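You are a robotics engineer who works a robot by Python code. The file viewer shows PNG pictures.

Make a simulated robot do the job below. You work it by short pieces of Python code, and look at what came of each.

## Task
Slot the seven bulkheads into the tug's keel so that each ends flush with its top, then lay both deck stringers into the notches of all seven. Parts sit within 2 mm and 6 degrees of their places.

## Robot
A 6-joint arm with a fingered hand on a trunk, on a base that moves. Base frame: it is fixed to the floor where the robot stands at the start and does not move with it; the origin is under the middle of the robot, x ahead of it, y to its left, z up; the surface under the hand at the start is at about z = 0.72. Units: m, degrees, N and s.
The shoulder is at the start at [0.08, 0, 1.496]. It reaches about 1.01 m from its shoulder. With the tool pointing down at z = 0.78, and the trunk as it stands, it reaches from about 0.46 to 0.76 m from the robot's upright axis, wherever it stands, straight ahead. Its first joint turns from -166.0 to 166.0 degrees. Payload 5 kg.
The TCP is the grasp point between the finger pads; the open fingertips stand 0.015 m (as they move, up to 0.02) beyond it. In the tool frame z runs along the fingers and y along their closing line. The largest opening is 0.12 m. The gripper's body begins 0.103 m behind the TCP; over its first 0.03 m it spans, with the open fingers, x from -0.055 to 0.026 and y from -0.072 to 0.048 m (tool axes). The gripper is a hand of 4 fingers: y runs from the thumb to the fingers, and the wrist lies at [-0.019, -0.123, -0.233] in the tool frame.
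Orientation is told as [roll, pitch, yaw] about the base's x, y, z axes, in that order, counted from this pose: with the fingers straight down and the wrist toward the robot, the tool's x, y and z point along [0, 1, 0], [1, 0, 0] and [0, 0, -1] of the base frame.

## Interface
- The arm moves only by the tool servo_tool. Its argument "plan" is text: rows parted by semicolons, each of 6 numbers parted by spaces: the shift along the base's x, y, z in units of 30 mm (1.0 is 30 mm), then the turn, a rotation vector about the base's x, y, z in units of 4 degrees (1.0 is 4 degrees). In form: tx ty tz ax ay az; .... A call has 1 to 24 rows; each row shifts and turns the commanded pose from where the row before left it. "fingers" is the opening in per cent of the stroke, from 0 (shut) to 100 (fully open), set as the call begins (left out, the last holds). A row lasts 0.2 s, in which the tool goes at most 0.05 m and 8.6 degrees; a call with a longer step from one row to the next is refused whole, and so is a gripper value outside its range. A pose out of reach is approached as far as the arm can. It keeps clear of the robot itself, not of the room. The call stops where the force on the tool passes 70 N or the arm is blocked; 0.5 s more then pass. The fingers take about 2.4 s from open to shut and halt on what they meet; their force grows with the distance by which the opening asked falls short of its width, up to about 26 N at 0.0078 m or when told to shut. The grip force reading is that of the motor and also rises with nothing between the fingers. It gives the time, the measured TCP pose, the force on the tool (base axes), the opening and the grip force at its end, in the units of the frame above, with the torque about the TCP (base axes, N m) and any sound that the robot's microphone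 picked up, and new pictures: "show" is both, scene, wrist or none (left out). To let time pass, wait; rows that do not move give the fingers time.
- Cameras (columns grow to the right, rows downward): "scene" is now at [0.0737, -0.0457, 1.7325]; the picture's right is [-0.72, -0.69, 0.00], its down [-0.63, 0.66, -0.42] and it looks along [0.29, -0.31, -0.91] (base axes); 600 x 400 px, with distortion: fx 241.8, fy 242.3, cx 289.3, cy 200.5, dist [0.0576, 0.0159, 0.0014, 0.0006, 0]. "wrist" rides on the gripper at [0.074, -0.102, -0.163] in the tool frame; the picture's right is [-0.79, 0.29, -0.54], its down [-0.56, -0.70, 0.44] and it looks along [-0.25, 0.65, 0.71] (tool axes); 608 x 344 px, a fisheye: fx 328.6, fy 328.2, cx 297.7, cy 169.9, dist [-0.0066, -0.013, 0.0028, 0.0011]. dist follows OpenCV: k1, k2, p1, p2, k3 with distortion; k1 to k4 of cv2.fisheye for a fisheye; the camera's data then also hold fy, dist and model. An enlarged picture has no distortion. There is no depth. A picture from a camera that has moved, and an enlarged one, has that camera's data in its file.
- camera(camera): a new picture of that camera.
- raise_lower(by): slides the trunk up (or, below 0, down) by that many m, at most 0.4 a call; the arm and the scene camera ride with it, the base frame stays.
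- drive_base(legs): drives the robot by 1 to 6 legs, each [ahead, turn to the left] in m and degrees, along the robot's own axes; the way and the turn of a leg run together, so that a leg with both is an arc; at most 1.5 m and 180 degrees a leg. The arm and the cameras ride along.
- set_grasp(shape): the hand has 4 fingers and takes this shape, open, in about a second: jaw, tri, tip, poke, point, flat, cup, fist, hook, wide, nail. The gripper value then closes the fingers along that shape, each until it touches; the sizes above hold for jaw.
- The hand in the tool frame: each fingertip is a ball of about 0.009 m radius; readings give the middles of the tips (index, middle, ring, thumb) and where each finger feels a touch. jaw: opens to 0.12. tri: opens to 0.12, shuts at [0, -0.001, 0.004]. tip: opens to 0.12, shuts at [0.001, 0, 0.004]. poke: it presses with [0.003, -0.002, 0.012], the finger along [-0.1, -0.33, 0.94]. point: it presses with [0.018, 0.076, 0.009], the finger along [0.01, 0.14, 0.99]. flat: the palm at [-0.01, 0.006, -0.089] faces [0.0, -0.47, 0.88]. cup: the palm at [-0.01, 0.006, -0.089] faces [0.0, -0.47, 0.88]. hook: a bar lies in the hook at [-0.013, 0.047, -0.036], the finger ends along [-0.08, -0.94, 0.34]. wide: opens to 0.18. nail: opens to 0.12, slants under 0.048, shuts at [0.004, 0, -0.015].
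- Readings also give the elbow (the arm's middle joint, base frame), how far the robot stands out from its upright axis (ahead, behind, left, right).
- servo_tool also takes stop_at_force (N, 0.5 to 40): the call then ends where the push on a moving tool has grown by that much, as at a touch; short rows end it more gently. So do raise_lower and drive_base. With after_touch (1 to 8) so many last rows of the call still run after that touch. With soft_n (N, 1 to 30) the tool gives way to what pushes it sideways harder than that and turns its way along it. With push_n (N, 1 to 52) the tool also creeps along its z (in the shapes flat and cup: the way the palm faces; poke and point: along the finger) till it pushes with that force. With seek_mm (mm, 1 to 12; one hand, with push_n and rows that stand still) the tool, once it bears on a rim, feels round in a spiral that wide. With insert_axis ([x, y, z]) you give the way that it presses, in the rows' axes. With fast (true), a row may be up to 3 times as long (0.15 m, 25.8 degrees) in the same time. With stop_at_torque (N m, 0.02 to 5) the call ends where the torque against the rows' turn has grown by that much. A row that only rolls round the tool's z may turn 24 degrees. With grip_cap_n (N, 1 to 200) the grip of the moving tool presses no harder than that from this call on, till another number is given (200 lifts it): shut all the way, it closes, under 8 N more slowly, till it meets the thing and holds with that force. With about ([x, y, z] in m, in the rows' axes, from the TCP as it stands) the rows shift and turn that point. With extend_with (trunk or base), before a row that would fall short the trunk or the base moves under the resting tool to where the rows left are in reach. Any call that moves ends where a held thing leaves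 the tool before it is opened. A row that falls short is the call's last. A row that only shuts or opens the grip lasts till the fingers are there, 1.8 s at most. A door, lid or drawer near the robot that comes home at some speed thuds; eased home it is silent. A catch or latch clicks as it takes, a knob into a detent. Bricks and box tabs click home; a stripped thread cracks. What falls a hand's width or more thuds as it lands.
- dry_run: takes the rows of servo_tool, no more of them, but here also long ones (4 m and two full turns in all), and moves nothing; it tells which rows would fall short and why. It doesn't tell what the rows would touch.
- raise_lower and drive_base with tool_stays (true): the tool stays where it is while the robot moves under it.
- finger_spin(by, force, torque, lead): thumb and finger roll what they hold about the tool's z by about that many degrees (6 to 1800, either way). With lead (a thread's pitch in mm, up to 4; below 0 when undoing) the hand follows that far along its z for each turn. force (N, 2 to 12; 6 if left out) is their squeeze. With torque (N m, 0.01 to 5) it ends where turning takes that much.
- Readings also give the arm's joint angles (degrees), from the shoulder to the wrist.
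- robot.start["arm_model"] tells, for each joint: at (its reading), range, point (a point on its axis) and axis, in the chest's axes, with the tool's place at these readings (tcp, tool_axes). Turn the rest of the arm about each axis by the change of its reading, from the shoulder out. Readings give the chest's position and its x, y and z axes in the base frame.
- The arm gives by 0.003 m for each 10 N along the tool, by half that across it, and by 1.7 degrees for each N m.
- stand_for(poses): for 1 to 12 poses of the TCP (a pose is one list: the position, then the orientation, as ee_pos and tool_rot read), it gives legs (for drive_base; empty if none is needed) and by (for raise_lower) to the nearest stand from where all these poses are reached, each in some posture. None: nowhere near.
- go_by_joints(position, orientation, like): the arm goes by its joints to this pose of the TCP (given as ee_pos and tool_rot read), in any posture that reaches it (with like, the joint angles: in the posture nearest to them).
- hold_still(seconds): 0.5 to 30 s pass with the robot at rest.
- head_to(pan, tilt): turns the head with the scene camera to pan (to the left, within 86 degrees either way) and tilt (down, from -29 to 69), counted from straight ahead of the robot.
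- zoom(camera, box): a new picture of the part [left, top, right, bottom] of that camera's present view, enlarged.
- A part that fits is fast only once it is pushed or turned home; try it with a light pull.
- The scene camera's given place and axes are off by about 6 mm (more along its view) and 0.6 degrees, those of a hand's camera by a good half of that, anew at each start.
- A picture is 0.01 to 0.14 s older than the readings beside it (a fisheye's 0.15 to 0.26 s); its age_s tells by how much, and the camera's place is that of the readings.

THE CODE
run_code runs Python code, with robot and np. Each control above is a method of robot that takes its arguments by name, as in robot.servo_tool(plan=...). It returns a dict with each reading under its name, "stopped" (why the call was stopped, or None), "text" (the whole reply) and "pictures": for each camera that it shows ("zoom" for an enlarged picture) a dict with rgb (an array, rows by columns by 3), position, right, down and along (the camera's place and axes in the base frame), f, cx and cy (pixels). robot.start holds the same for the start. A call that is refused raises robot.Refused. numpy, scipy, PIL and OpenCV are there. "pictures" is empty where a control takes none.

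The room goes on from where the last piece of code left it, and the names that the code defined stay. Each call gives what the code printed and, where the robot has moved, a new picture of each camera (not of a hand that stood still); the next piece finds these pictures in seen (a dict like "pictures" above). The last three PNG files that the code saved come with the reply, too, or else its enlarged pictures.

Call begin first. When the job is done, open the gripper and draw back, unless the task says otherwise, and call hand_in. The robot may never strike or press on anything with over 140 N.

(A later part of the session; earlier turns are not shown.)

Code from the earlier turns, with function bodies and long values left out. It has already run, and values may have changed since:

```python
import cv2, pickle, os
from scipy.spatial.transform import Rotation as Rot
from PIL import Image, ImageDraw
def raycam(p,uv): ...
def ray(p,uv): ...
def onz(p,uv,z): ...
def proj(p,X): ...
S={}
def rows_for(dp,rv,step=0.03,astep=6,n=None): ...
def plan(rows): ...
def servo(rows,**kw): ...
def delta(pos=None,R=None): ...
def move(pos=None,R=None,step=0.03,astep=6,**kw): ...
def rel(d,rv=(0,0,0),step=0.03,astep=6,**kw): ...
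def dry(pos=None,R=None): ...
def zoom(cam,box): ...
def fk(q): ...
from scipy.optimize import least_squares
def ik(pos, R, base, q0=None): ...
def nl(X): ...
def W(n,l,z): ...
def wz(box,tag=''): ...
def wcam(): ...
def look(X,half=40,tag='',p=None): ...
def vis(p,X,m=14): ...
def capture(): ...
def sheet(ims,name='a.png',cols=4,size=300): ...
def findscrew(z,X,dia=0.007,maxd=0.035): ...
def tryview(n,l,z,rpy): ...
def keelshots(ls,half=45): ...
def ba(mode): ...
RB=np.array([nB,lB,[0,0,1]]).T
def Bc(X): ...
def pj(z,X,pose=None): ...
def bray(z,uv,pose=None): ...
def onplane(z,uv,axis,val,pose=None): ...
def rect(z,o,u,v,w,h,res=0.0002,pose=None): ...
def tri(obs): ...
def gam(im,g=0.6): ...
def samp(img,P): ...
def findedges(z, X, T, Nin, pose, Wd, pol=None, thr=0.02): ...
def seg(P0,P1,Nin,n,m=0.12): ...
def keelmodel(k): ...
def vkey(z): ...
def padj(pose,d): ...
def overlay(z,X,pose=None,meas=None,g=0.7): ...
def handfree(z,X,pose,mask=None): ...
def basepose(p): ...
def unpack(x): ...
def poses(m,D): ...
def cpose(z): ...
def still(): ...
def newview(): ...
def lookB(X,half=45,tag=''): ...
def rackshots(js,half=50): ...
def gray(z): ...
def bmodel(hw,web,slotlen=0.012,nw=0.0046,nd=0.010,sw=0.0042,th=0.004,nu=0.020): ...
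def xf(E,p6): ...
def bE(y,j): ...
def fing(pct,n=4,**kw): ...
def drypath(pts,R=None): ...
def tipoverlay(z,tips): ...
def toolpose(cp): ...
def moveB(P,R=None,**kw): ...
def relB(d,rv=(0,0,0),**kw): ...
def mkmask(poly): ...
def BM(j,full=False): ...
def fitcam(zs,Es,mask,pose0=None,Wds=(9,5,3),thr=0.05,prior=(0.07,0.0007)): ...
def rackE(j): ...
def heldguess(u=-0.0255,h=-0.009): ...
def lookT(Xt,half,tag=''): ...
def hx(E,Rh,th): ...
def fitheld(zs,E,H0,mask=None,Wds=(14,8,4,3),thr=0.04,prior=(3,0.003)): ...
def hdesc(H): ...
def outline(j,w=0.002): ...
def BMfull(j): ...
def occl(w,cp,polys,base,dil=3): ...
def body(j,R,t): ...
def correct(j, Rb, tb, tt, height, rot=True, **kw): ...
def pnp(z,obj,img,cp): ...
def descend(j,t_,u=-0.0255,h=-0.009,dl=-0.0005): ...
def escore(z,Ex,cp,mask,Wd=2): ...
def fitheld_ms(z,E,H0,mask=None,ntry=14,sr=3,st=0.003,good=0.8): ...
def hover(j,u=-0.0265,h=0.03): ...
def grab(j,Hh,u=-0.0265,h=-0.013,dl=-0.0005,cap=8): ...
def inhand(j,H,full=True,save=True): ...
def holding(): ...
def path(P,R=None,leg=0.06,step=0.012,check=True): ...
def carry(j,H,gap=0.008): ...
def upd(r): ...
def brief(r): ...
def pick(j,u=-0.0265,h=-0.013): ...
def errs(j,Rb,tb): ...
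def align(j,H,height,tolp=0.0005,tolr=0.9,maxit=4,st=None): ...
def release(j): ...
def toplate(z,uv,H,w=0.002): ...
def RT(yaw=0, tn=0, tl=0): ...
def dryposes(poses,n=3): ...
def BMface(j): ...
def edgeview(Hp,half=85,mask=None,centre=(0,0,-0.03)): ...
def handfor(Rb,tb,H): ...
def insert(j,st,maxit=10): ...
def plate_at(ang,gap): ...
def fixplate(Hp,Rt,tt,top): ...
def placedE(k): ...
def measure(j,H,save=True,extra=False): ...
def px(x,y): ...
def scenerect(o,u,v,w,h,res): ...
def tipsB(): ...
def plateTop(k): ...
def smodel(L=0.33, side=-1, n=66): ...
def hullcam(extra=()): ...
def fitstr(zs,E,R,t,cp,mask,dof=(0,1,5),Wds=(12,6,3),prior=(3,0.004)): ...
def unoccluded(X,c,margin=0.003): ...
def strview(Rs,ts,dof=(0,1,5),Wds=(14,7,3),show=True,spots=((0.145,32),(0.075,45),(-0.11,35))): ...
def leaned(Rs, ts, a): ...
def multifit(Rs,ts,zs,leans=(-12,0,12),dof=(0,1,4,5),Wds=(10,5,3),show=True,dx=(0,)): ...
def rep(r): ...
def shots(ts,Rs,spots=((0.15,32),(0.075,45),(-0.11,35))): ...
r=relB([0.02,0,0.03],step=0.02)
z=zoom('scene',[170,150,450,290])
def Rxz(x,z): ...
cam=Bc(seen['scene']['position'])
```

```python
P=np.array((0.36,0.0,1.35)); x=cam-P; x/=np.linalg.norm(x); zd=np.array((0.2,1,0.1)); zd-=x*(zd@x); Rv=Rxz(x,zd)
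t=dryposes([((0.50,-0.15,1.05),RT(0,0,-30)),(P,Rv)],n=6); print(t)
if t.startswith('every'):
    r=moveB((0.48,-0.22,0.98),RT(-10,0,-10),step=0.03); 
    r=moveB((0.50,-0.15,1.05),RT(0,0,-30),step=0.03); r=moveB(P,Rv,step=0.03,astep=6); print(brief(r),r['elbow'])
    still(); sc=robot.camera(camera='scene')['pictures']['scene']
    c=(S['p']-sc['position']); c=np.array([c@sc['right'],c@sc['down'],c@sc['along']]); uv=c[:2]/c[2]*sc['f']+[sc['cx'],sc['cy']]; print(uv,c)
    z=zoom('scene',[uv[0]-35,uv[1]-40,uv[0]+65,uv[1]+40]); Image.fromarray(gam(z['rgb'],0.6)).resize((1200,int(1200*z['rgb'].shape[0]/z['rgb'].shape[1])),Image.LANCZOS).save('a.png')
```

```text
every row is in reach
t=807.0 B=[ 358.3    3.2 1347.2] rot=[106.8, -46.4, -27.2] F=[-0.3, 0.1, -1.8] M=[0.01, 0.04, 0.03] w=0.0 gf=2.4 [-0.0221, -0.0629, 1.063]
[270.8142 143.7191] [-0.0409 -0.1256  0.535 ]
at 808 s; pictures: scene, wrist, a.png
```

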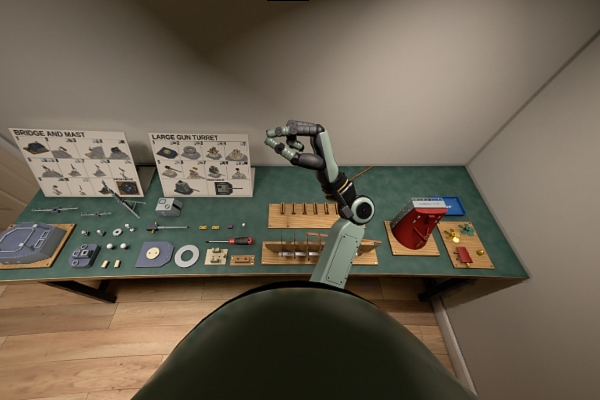

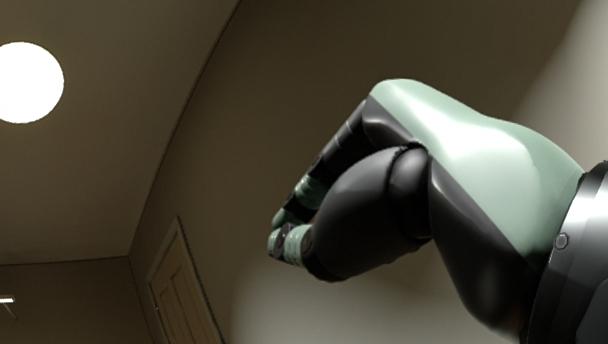

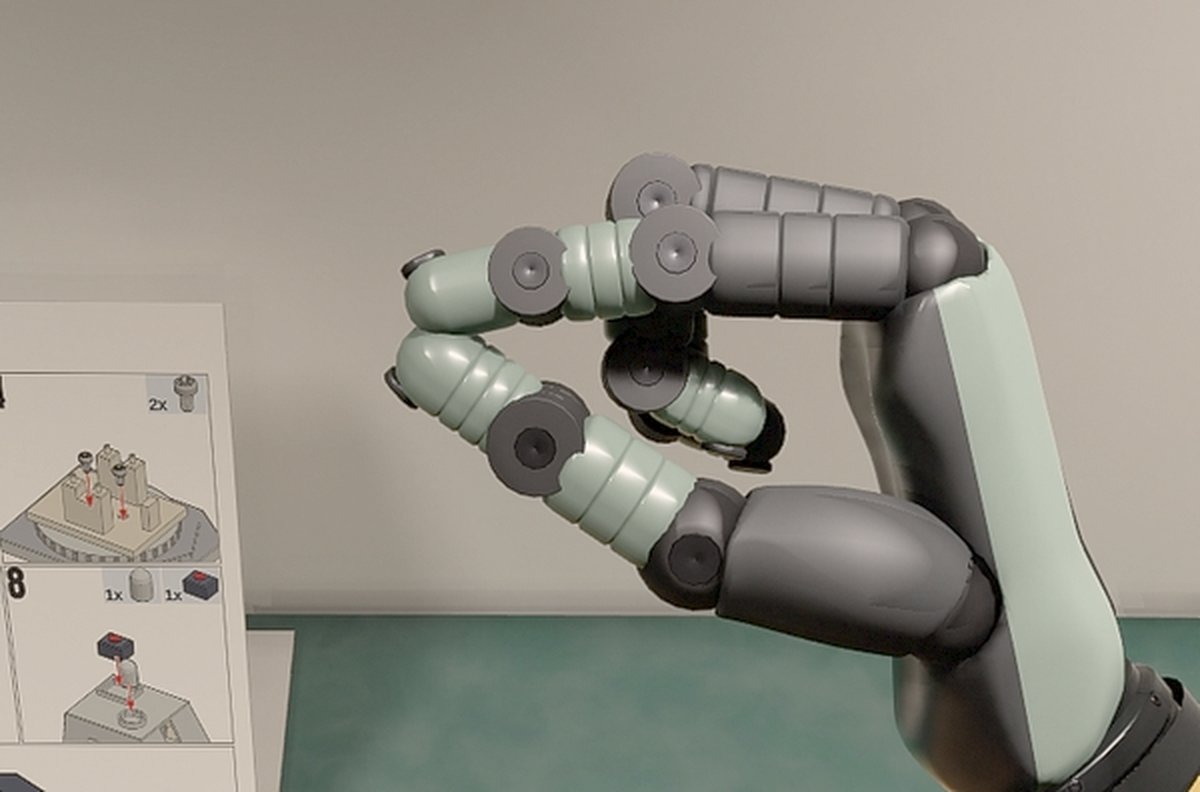

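```python
def profile(tag,half=(0.075,0.075),zc=-0.04,ppm=4000):
    still(); sc=robot.camera(camera='scene')['pictures']['scene']
    c=(S['p']+S['R'][:,2]*zc-sc['position']); c=np.array([c@sc['right'],c@sc['down'],c@sc['along']]); uv=c[:2]/c[2]*sc['f']+[sc['cx'],sc['cy']]
    z=zoom('scene',[uv[0]-50,uv[1]-45,uv[0]+50,uv[1]+45])
    ys=np.arange(-half[0],half[0],1/ppm); zz=np.arange(-half[1],half[1],1/ppm)+zc
    Y,Z=np.meshgrid(ys,zz); X=np.stack([np.full_like(Y,0.003),Y,Z],-1)@S['R'].T+S['p']-z['position']
    a=X@np.array(z['along']); u=X@np.array(z['right'])/a*z['f']+z['cx']; v=X@np.array(z['down'])/a*z['f']+z['cy']
    im=cv2.remap(gam(z['rgb'],0.6),u.astype(np.float32),v.astype(np.float32),cv2.INTER_CUBIC)
    PROF[tag]=dict(im=im,tips=np.array(S['r']['fingertips']),y0=-half[0],z0=zc-half[1],ppm=ppm,w=S['r']['grip_width'])
    print(tag,S['r']['grip_width'],S['r']['fingertips'])
    return im
PROF={}
profile('tip0')
r=upd(robot.set_grasp(shape='nail'))
for pct in (30,16,8,0):
    fing(pct,n=10,grip_cap_n=5); profile('nail%d'%pct)
def showprof(tags,off=(0,0),name='a.png',cols=3):
    ims=[]
    for t in tags:
        p=PROF[t]; im=p['im'].copy(); px=lambda y,z:(int(round((y+off[0]-p['y0'])*p['ppm'])),int(round((z+off[1]-p['z0'])*p['ppm'])))
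        for g in np.arange(-0.07,0.071,0.01): cv2.line(im,px(g,-0.2),px(g,0.1),(255,255,0) if abs(g)<1e-6 else (120,160,255),1)
        for g in np.arange(-0.11,0.031,0.01): cv2.line(im,px(-0.2,g),px(0.2,g),(255,255,0) if abs(g)<1e-6 else (120,160,255),1)
        for tp in p['tips'][[0,3]]: cv2.circle(im,px(tp[1],tp[2]),int(0.009*p['ppm']),(255,0,0),1)
        cv2.putText(im,t,(10,590),0,0.8,(0,0,0),2); ims.append(im)
    sheet(ims,name=name,cols=cols,size=600)
showprof(['tip0','nail30','nail16','nail8','nail0'])
```

```text
tip0 0.0 [[0.0023, 0.007, 0.0055], [-0.0125, -0.0039, -0.0618], [-0.0335, -0.0078, -0.0694], [-0.0007, -0.0074, 0.003]]
nail30 0.036 [[0.0025, 0.0271, -0.0145], [-0.0132, -0.0045, -0.0554], [-0.0334, -0.0083, -0.0653], [0.0031, -0.0282, -0.0154]]
nail16 0.0192 [[0.0041, 0.019, -0.014], [-0.0115, -0.0045, -0.0549], [-0.0334, -0.0083, -0.0653], [0.0029, -0.0202, -0.017]]
nail8 0.0096 [[0.0041, 0.0145, -0.0135], [-0.0115, -0.0045, -0.0549], [-0.0334, -0.0083, -0.0653], [0.0035, -0.0154, -0.0164]]
nail0 0.0001 [[0.0061, 0.0062, -0.0152], [-0.0111, -0.0035, -0.0679], [-0.0332, -0.0055, -0.0758], [0.0031, -0.0087, -0.0166]]
at 823 s; pictures: scene, wrist, a.png
```

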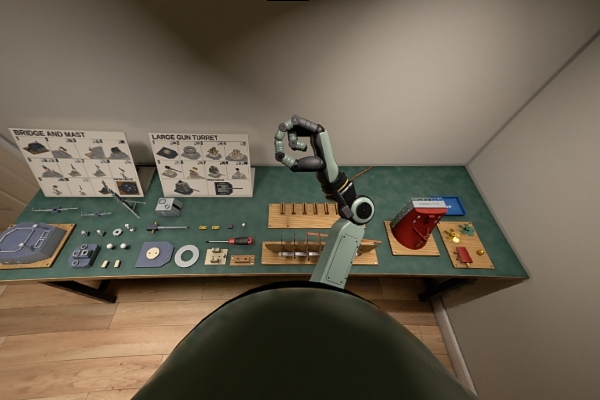

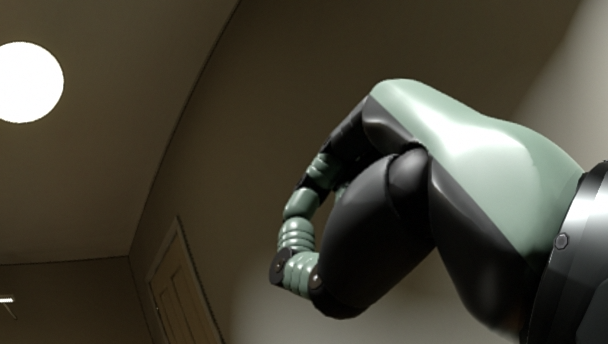

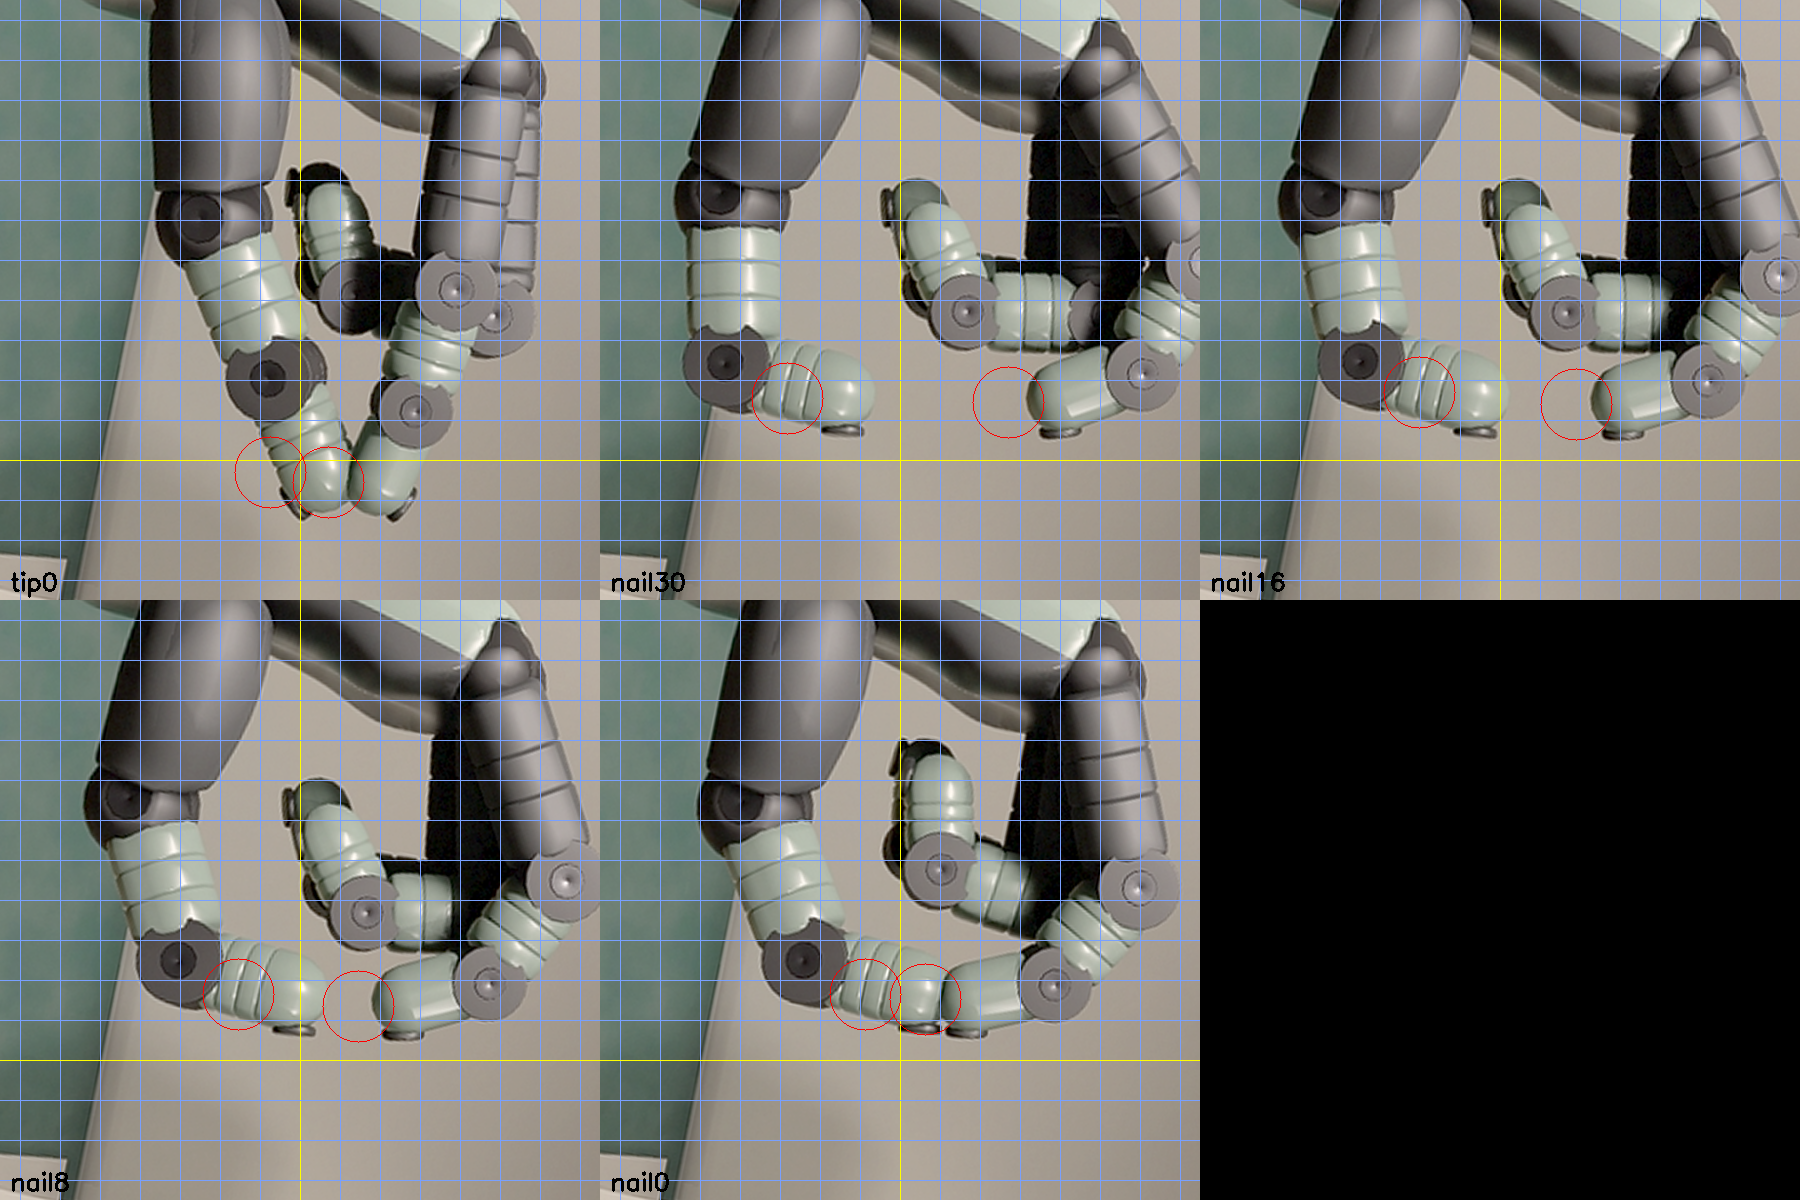

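```python
r=upd(robot.set_grasp(shape='poke')); profile('poke')
r=upd(robot.set_grasp(shape='point')); profile('point',half=(0.075,0.075))
r=upd(robot.set_grasp(shape='tri'))
for pct in (16,4):
    fing(pct,n=10,grip_cap_n=5); profile('tri%d'%pct)
showprof(['poke','point','tri16','tri4'],off=(0.012,0),cols=2)
```

```text
poke 0.0001 [[0.0044, 0.0013, 0.0031], [-0.0104, -0.0046, -0.0554], [-0.032, -0.0084, -0.0654], [0.007, -0.0037, -0.0487]]
point 0.0001 [[0.0181, 0.0752, 0.0], [-0.0113, -0.008, -0.0681], [-0.0326, -0.0121, -0.0741], [0.0219, 0.0361, -0.0318]]
tri16 0.0169 [[0.0107, 0.0179, 0.0049], [-0.0109, 0.0194, 0.0048], [-0.0324, -0.0079, -0.0664], [0.0001, -0.0189, 0.0044]]
tri4 0.0062 [[0.0102, 0.0116, 0.0051], [-0.0106, 0.0114, 0.0038], [-0.0334, -0.0081, -0.0654], [-0.0008, -0.0133, 0.0026]]
at 836 s; pictures: scene, wrist, a.png
```

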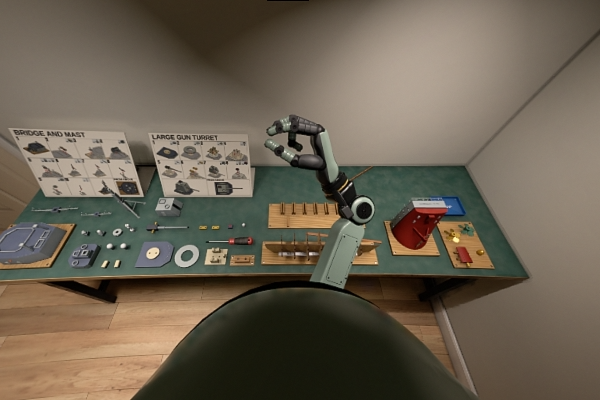

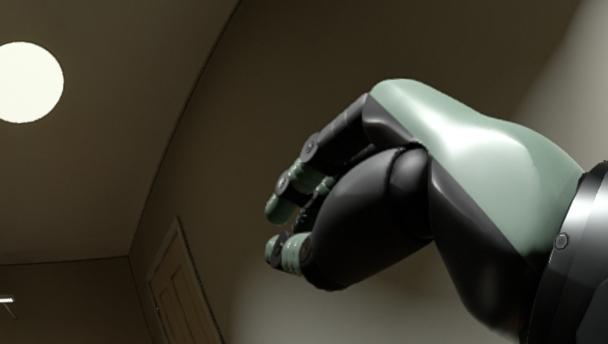

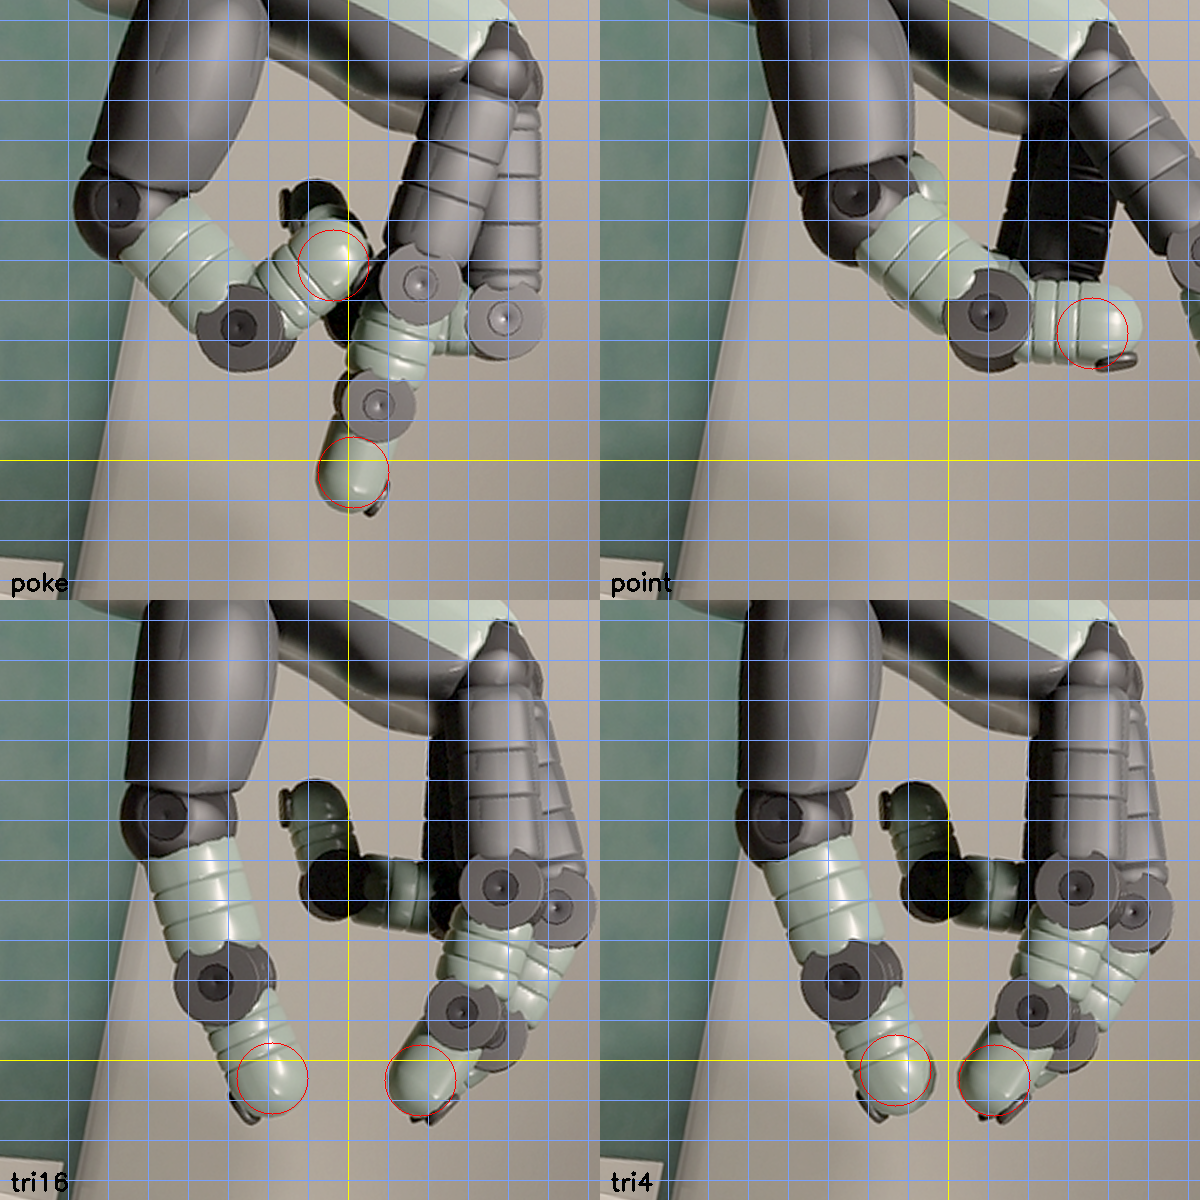

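```python
r=upd(robot.set_grasp(shape='poke'))
print(dryposes([((0.50,-0.15,1.05),RT(0,0,-30)),((0.46,-0.13,0.92),RT(45)),((0.45,-0.13,0.86),RT(90))],n=5))
r=moveB((0.50,-0.15,1.05),RT(0,0,-30),step=0.03,astep=6)
r=moveB((0.47,-0.13,0.92),RT(30),step=0.03,astep=6); print(brief(r),r['joint angles'])
for yaw in (90,80,70):
    print(yaw,dryposes([((0.45,-0.13,0.86),RT(yaw)),((0.43,-0.17,0.735),RT(yaw)),((0.45,0.0,0.735),RT(yaw)),((0.45,0.2,0.735),RT(yaw))],n=4))
```

```text
every row is in reach
t=843.6 B=[ 471.4 -131.5  920.9] rot=[-0.1, -0.2, 20.0] F=[-1.2, 0.3, 0.5] M=[-0.01, 0.01, -0.02] w=0.0 gf=0.1 [20.6, 15.5, 0.0, 92.6, 28.1, -83.4, -48.1]
90 would fall short: row 8, 9 (row 8: the arm is stretched; short by 0.028 m and 0.0 degrees; another posture of the arm reaches the last pose; with extend_with the robot looks for a place from which the rows are in reach)
80 would fall short: row 8 (row 8: the arm is stretched; short by 0.003 m and 0.0 degrees; another posture of the arm reaches the last pose; with extend_with the robot looks for a place from which the rows are in reach)
70 every row is in reach
at 844 s; pictures: scene, wrist
```

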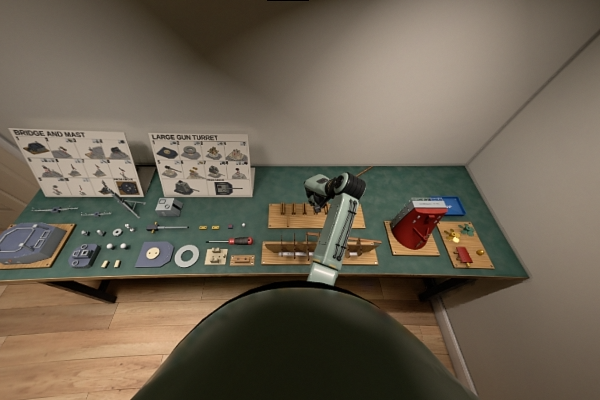

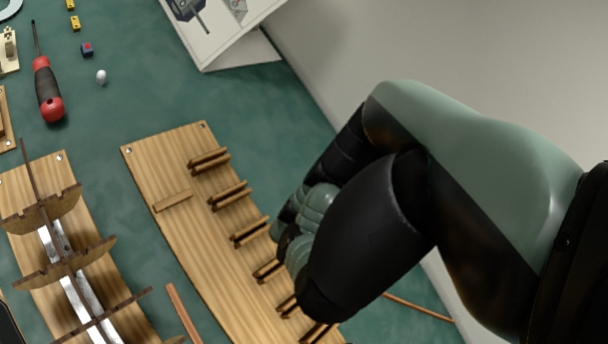

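```python
r=upd(robot.raise_lower(by=-0.07,tool_stays=True)); print(brief(r),r['chest position'])
r=moveB((0.46,-0.17,0.87),RT(60),step=0.02,astep=5); print(brief(r),r['joint angles'])
newview()
def topmap(z,n0,n1,l0,l1,zp,ppm=2500,g=0.6,grid=0.02):
    ns=np.arange(n1,n0,-1/ppm); ls=np.arange(l1,l0,-1/ppm); L,N=np.meshgrid(ls,ns)
    uv=pj(z,np.c_[N.ravel(),L.ravel(),np.full(N.size,zp)],cpose(S['w'])).astype(np.float32)
    im=cv2.remap(gam(z['rgb'],g),uv[:,0].reshape(N.shape),uv[:,1].reshape(N.shape),cv2.INTER_CUBIC)
    for a in np.arange(np.ceil(n0/grid)*grid,n1,grid): y=int((n1-a)*ppm); cv2.line(im,(0,y),(im.shape[1],y),(120,200,255),1); cv2.putText(im,'%.2f'%a,(0,y-2),0,0.45,(255,255,0),1)
    for a in np.arange(np.ceil(l0/grid)*grid,l1,grid): x=int((l1-a)*ppm); cv2.line(im,(x,0),(x,im.shape[0]),(120,200,255),1); cv2.putText(im,'%.2f'%a,(x+2,12),0,0.4,(255,255,0),1)
    return im
Image.fromarray(topmap(S['w'],0.33,0.58,-0.26,0.34,0.7244)).save('a.png')
Image.fromarray(S['w']['rgb']).resize((1216,688)).save('b.png')
```

```text
t=845.3 B=[ 472.  -131.6  921.1] rot=[-0.2, -0.2, 19.9] F=[0.7, 0.2, 0.0] M=[0.01, -0.01, -0.01] w=0.0 gf=0.1 [-0.1603, -0.0071, 1.3976]
t=847.1 B=[ 458.6 -169.9  869.2] rot=[-0.1, -0.1, 50.2] F=[-0.1, -0.4, 0.3] M=[0.03, 0.0, -0.01] w=0.0 gf=0.1 [26.6, 25.8, 0.0, 80.0, 37.8, -100.8, -78.2]
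at 848 s; pictures: scene, wrist, a.png, b.png
```

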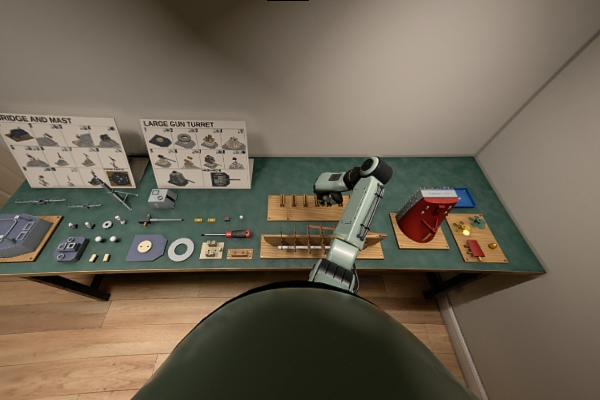

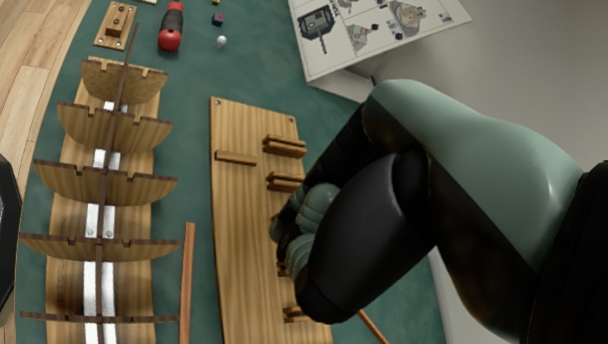

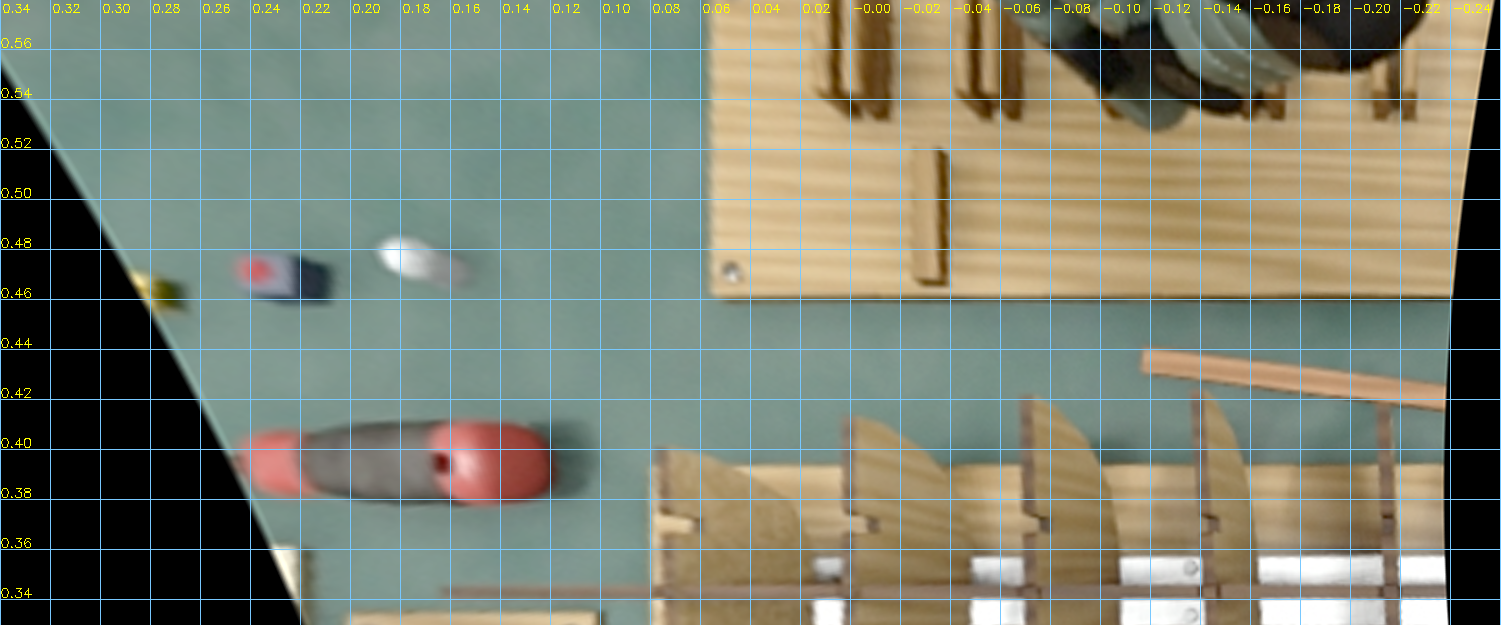

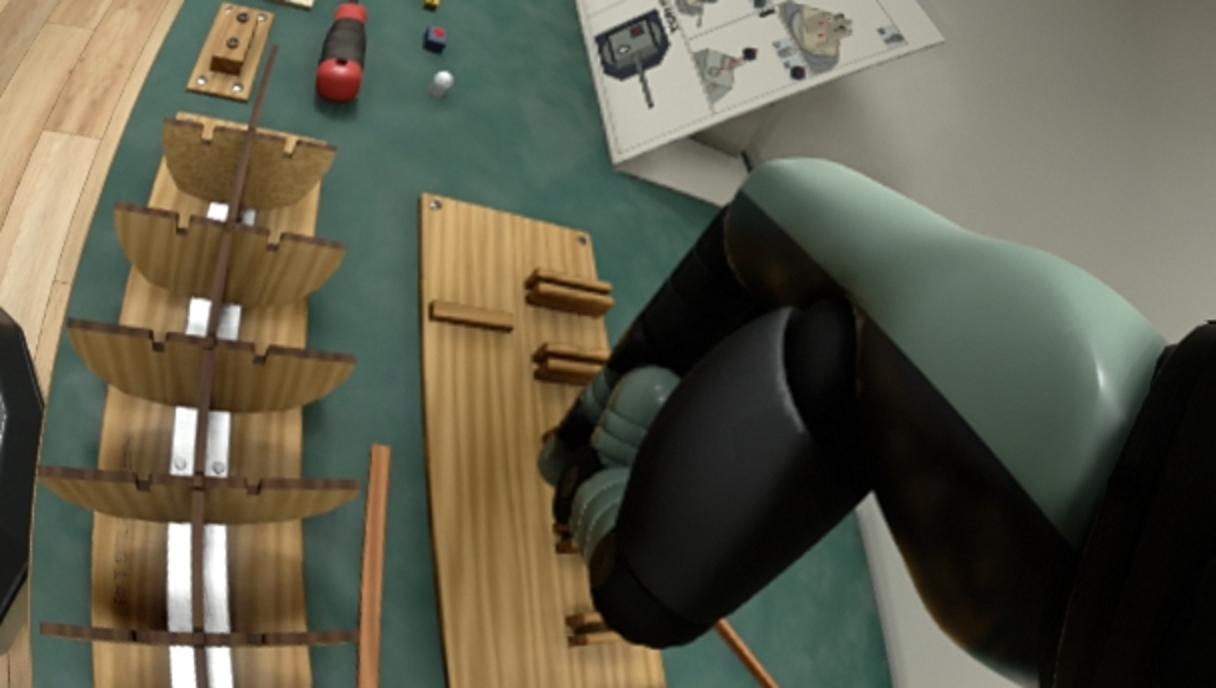

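```python
Rp=RT(90,-10,5)
print(Rp.round(2))
fo=np.array([0.0055,0.003,0.013])   # pressing point in the tool frame
tgt=np.array([0.4318,-0.147,0.7244])
Pp=tgt-Rp@fo; print(Pp, 'camera',Pp+Rp@np.array([0.074,-0.102,-0.163]),'wrist',Pp+Rp@np.array([-0.019,-0.123,-0.233]),'thumb base',Pp+Rp@np.array([0.025,-0.05,-0.07]))
print(dryposes([(Pp+[0.012,0,0.11],Rp),(Pp,Rp),(Pp+[0.015,0.12,0],Rp),(Pp+[0.015,0.3,0],Rp)],n=4))
```

```text
[[-1.    0.   -0.09]
 [ 0.02  0.98 -0.17]
 [ 0.09 -0.17 -0.98]]
[ 0.4384 -0.1478  0.7372] camera [ 0.3789 -0.2189  0.9212] wrist [ 0.4776 -0.2289  0.9855] thumb base [ 0.4196 -0.1845  0.8167]
every row is in reach
at 848 s; pictures: scene, wrist
```

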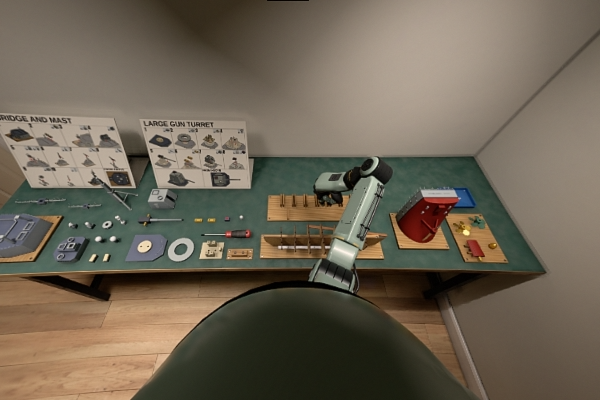

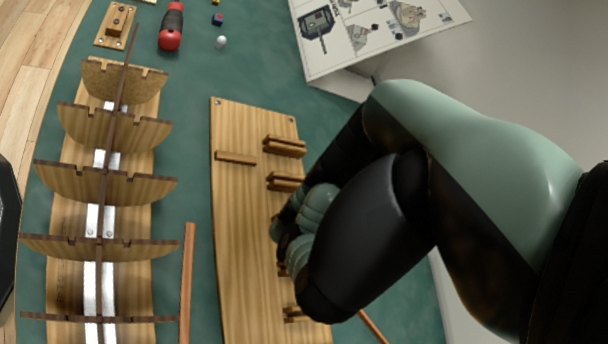

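```python
Rp=RT(90,22,5)
fo=np.array([0.0044,0.0013,0.0031])   # ball centre
tgt=np.array([0.4318,-0.147,0.7244+0.008])
Pp=tgt-Rp@fo; print(Pp, 'camera',Pp+Rp@np.array([0.074,-0.102,-0.163]),'wrist',Pp+Rp@np.array([-0.019,-0.123,-0.233]),'thumb base',Pp+Rp@np.array([0.025,-0.05,-0.07]),'knuckle',Pp+Rp@np.array([0.01,-0.028,-0.022]))
t=dryposes([(Pp+[0.012,0,0.12],Rp),(Pp,Rp),(Pp+[0.015,0.12,0],Rp),(Pp+[0.015,0.3,0],Rp)],n=4); print(t)
if t.startswith('every'):
    r=moveB(Pp+[0.015,0,0.12],Rp,step=0.02,astep=5); print(brief(r),r['joint angles'])
    r=moveB(Pp+[0.008,0,0.04],Rp,step=0.012,stop_at_force=5); print(brief(r))
    r=moveB(Pp+[0.0,0,0.012],Rp,step=0.008,stop_at_force=5); print(brief(r))
    newview(); Image.fromarray(S['w']['rgb']).resize((1216,688)).save('b.png')
    z=zoom('scene',[250,170,430,290]); Image.fromarray(z['rgb']).resize((1200,800)).save('c.png')
```

```text
[ 0.4365 -0.1492  0.7344] camera [ 0.3769 -0.307   0.8527] wrist [ 0.4757 -0.3496  0.902 ] thumb base [ 0.4176 -0.2225  0.7824] knuckle [ 0.4284 -0.1837  0.7451]
would fall short: row 5, 6, 7, 8, 9, 10, 11, 12, 13, 14 (row 5: the arm is stretched; short by 0.018 m and 0.0 degrees; the last pose is in reach with the trunk moved by -0.1 m; with extend_with the robot looks for a place from which the rows are in reach)
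at 848 s; pictures: scene, wrist
```

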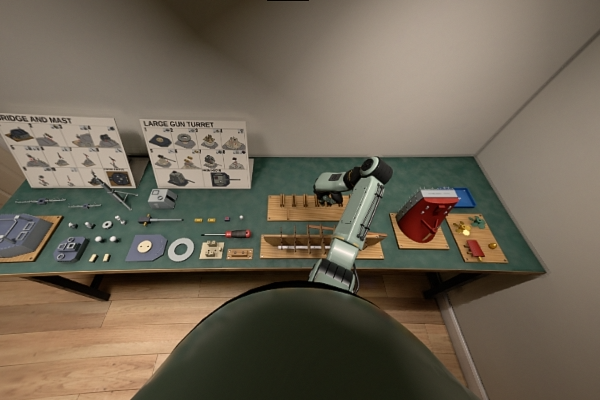

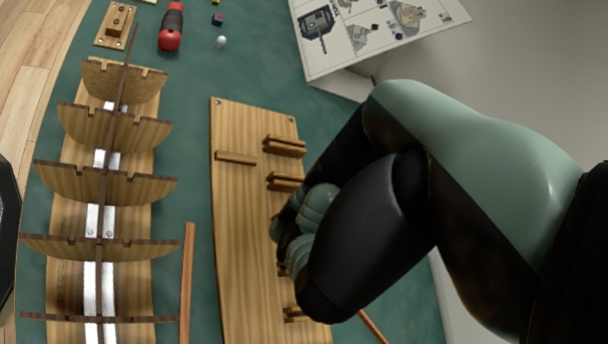

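```python
r=moveB((0.46,-0.16,0.88),RT(70,15,0),step=0.02,astep=5); print(brief(r),r['joint angles'])
r=upd(robot.raise_lower(by=-0.12,tool_stays=True)); print(brief(r),r['chest position'],r['joint angles'],r['elbow'])
t=dryposes([(Pp+[0.012,0,0.12],Rp),(Pp,Rp),(Pp+[0.015,0.12,0],Rp),(Pp+[0.015,0.3,0],Rp)],n=4); print(t)
```

```text
t=848.8 B=[ 459.8 -159.   880. ] rot=[5.2, -13.8, 60.0] F=[-1.1, 0.1, -0.8] M=[0.03, 0.01, 0.01] w=0.0 gf=0.0 [29.9, 32.9, 0.0, 63.4, 51.2, -106.0, -88.5]
  !! 850.9  {'out of reach, approached as far as the arm can': 'row 1'}
t=850.9 B=[ 461.  -159.5  880.7] rot=[5.2, -14.0, 59.8] F=[0.4, -0.4, 0.1] M=[0.02, 0.01, 0.02] w=0.0 gf=0.0 [-0.1588, -0.0077, 1.3023] [30.0, 34.8, 0.0, 75.9, 55.8, -114.6, -75.9] [0.118, -0.1923, 0.9871]
would fall short: row 1, 2, 3, 4 (row 1: joint 5 at its end (1 is at the shoulder); short by 0.004 m and 3.0 degrees; another posture of the arm reaches the last pose; with extend_with the robot looks for a place from which the rows are in reach)
at 851 s; pictures: scene, wrist
```

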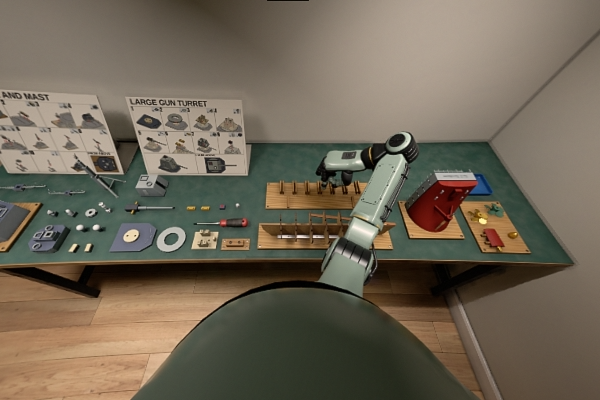

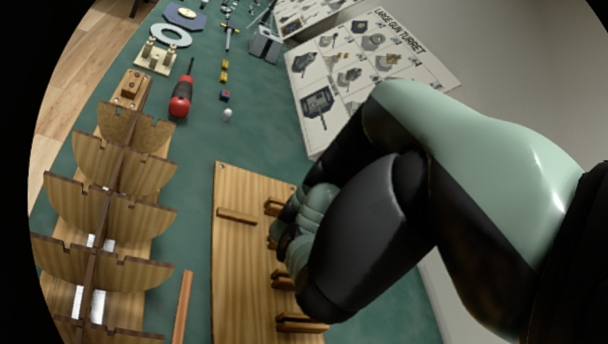

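```python
AM=robot.start['arm_model']; AT=np.array(AM['at']); AP=np.array(AM['point']); AX=np.array(AM['axis']); RNG=np.array(AM['range']); ACT=[0,1,3,4,5,6]
TA=np.array(AM['tool_axes']).T
def fk(q):
    R=np.eye(3); t=np.zeros(3); pts=[]
    for i in range(7):
        pts.append(R@AP[i]+t)
        if i==2: continue
        Q=Rot.from_rotvec(AX[i]/np.linalg.norm(AX[i])*np.radians(q[i]-AT[i])).as_matrix()
        t=t+R@(AP[i]-Q@AP[i]); R=R@Q
    return R@np.array(AM['tcp'])+t, R@TA, np.array(pts)
def chestB(r=None):
    r=r or S['r']; return Bc(r['chest position']), RB.T@np.array(r['chest axes']).T
def ik(P,R,ch=None,q0=None):
    c,Rc=ch or chestB(); q0=np.array(S['r']['joint angles'] if q0 is None else q0,float)
    Pl=Rc.T@(np.array(P)-c); Rl=Rc.T@R
    def f(x):
        q=np.zeros(7); q[ACT]=x; p,Rr,_=fk(q); return np.r_[(p-Pl)*5,Rot.from_matrix(Rr@Rl.T).as_rotvec()]
    s=least_squares(f,q0[ACT]+[0,0,5,0,0,0],bounds=([-200,-100,0,-200,-170,-250],[200,150,170,200,170,250])); q=np.zeros(7); q[ACT]=s.x
    mg=np.minimum(q-RNG[:,0],RNG[:,1]-q)[ACT].min()
    return q.round(0),round(float(np.linalg.norm(s.fun)),3),round(float(mg)),(fk(q)[2]@Rc.T+c)
c,Rc=chestB(); p,Rr,pts=fk(S['r']['joint angles']); print(Rc@p+c,Bc(S['p']),Rot.from_matrix(Rc@Rr@(RB.T@S['R']).T).as_rotvec(degrees=True),c)
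for dz in (0,0.04,0.08):
  for Rq,nm in ((RT(90,22,5),'90,22,5'),(RT(80,22,5),'80,22,5'),(RT(85,22,0),'85,22,0'),(RT(85,12,3),'85,12,3')):
    print(dz,nm,[ik(P,Rq,(c+[0,0,dz],Rc))[:3] for P in (Pp+[0.012,0,0.12],Pp,Pp+[0.015,0.25,0])])
```

```text
[ 0.4609 -0.1594  0.8806] [ 0.461  -0.1595  0.8807] [0.0754 0.0408 0.0085] [-0.1552 -0.0347  1.3023]
0 90,22,5 [(array([  29.,   42.,    0.,   53.,   57., -122.,  -98.]), 0.0, -7), (array([  29.,   50.,    0.,   17.,   47., -104., -123.]), 0.0, 11), (array([  6.,  29.,   0.,  56.,  58., -97., -94.]), 0.0, 18)]
0 80,22,5 [(array([  30.,   39.,    0.,   60.,   59., -118.,  -88.]), 0.0, -3), (array([  30.,   41.,    0.,   36.,   51., -106., -107.]), 0.0, 9), (array([  6.,  25.,   0.,  63.,  58., -93., -84.]), 0.0, 22)]
0 85,22,0 [(array([  30.,   37.,    0.,   63.,   60., -118.,  -93.]), 0.0, -3), (array([  31.,   38.,    0.,   41.,   52., -107., -113.]), 0.0, 8), (array([  7.,  24.,   0.,  66.,  59., -93., -90.]), 0.0, 22)]
0 85,12,3 [(array([  27.,   37.,    0.,   69.,   51., -120.,  -90.]), 0.0, -5), (array([  28.,   35.,    0.,   52.,   45., -108., -106.]), 0.0, 7), (array([  3.,  25.,   0.,  69.,  49., -95., -83.]), 0.0, 20)]
0.04 90,22,5 [(array([  29.,   43.,    0.,   45.,   54., -117., -105.]), 0.0, -2), (array([  29.,   50.,    0.,   12.,   46.,  -98., -127.]), 0.064, 10), (array([   6.,   32.,    0.,   45.,   58.,  -93., -102.]), 0.0, 22)]
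0.04 80,22,5 [(array([  30.,   39.,    0.,   53.,   56., -115.,  -94.]), 0.0, 0), (array([  30.,   49.,    0.,   12.,   49.,  -95., -120.]), 0.019, 10), (array([  6.,  27.,   0.,  53.,  58., -89., -91.]), 0.0, 26)]
0.04 85,22,0 [(array([  30.,   37.,    0.,   56.,   57., -115.,  -99.]), 0.0, 0), (array([  31.,   46.,    0.,   17.,   50.,  -97., -125.]), 0.0, 15), (array([  7.,  25.,   0.,  57.,  59., -89., -97.]), 0.0, 26)]
0.04 85,12,3 [(array([  27.,   36.,    0.,   63.,   49., -116.,  -95.]), 0.0, -1), (array([  28.,   37.,    0.,   41.,   43., -102., -112.]), 0.0, 13), (array([  3.,  26.,   0.,  61.,  49., -90., -89.]), 0.0, 25)]
0.08 90,22,5 [(array([  29.,   46.,    0.,   33.,   50., -112., -113.]), 0.0, 3), (array([  29.,   47.,    0.,   12.,   45.,  -93., -130.]), 0.135, 10), (array([   6.,   38.,    0.,   26.,   58.,  -86., -112.]), 0.0, 24)]
0.08 80,22,5 [(array([  30.,   40.,    0.,   44.,   53., -110., -101.]), 0.0, 5), (array([  30.,   47.,    0.,   12.,   48.,  -90., -122.]), 0.091, 10), (array([  6.,  31.,   0.,  40.,  59., -84., -99.]), 0.0, 31)]
0.08 85,22,0 [(array([  30.,   38.,    0.,   48.,   55., -111., -106.]), 0.0, 4), (array([  31.,   46.,    0.,   12.,   49.,  -91., -129.]), 0.071, 10), (array([   7.,   28.,    0.,   45.,   59.,  -84., -104.]), 0.0, 31)]
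0.08 85,12,3 [(array([  27.,   36.,    0.,   57.,   46., -112., -101.]), 0.0, 3), (array([  28.,   46.,    0.,   16.,   42.,  -90., -123.]), 0.0, 14), (array([  3.,  28.,   0.,  51.,  49., -85., -95.]), 0.0, 30)]
at 851 s; pictures: none, as the robot has not moved
```

```python
r=upd(robot.raise_lower(by=0.09,tool_stays=True)); print(brief(r),r['chest position'],r['joint angles'])
Rp=RT(83,21,4)
Pp=tgt-Rp@fo; print(Pp, 'camera',Pp+Rp@np.array([0.074,-0.102,-0.163]),'thumb base',Pp+Rp@np.array([0.025,-0.05,-0.07]),Pp+Rp@np.array([0.02,-0.065,-0.07]),'knuckle',Pp+Rp@np.array([0.01,-0.028,-0.022]))
print(ik(Pp+[0.012,0,0.11],Rp)[:3])
r=moveB(Pp+[0.012,0,0.11],Rp,step=0.015,astep=4); print(brief(r),r['joint angles'])
r=upd(robot.raise_lower(by=-0.075,stop_at_force=5)); print(brief(r),r['chest position'],r['joint angles'])
newview(); Image.fromarray(S['w']['rgb']).resize((1216,688)).save('b.png')
z=zoom('scene',[250,150,450,283]); Image.fromarray(z['rgb']).resize((1200,800)).save('c.png')
```

```text
t=852.8 B=[ 459.7 -158.9  879.2] rot=[5.3, -14.0, 59.8] F=[0.1, 0.4, 0.8] M=[-0.02, 0.01, -0.03] w=0.0 gf=0.1 [-0.159, -0.0075, 1.389] [30.0, 33.0, 0.0, 64.1, 51.7, -106.5, -87.6]
[ 0.4362 -0.1497  0.7344] camera [ 0.3619 -0.2962  0.8587] thumb base [ 0.4103 -0.219   0.7849] [ 0.4134 -0.2334  0.7791] knuckle [ 0.4244 -0.1827  0.7462]
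(array([  29.,   42.,    0.,   39.,   51., -108., -107.]), 0.0, 7)
t=853.9 B=[ 448.1 -149.9  845.3] rot=[6.6, -20.3, 72.7] F=[1.1, -0.1, 0.1] M=[0.0, -0.04, 0.0] w=0.0 gf=0.0 [29.5, 41.8, 0.0, 38.8, 51.3, -108.3, -107.0]
t=859.2 B=[ 448.6 -151.6  770.3] rot=[6.7, -20.3, 72.5] F=[-0.7, 0.1, 0.3] M=[0.02, 0.01, -0.01] w=0.0 gf=0.0 [-0.1604, -0.0073, 1.3171] [29.5, 41.9, 0.0, 38.1, 51.1, -107.9, -107.4]
at 860 s; pictures: scene, wrist, b.png, c.png
```

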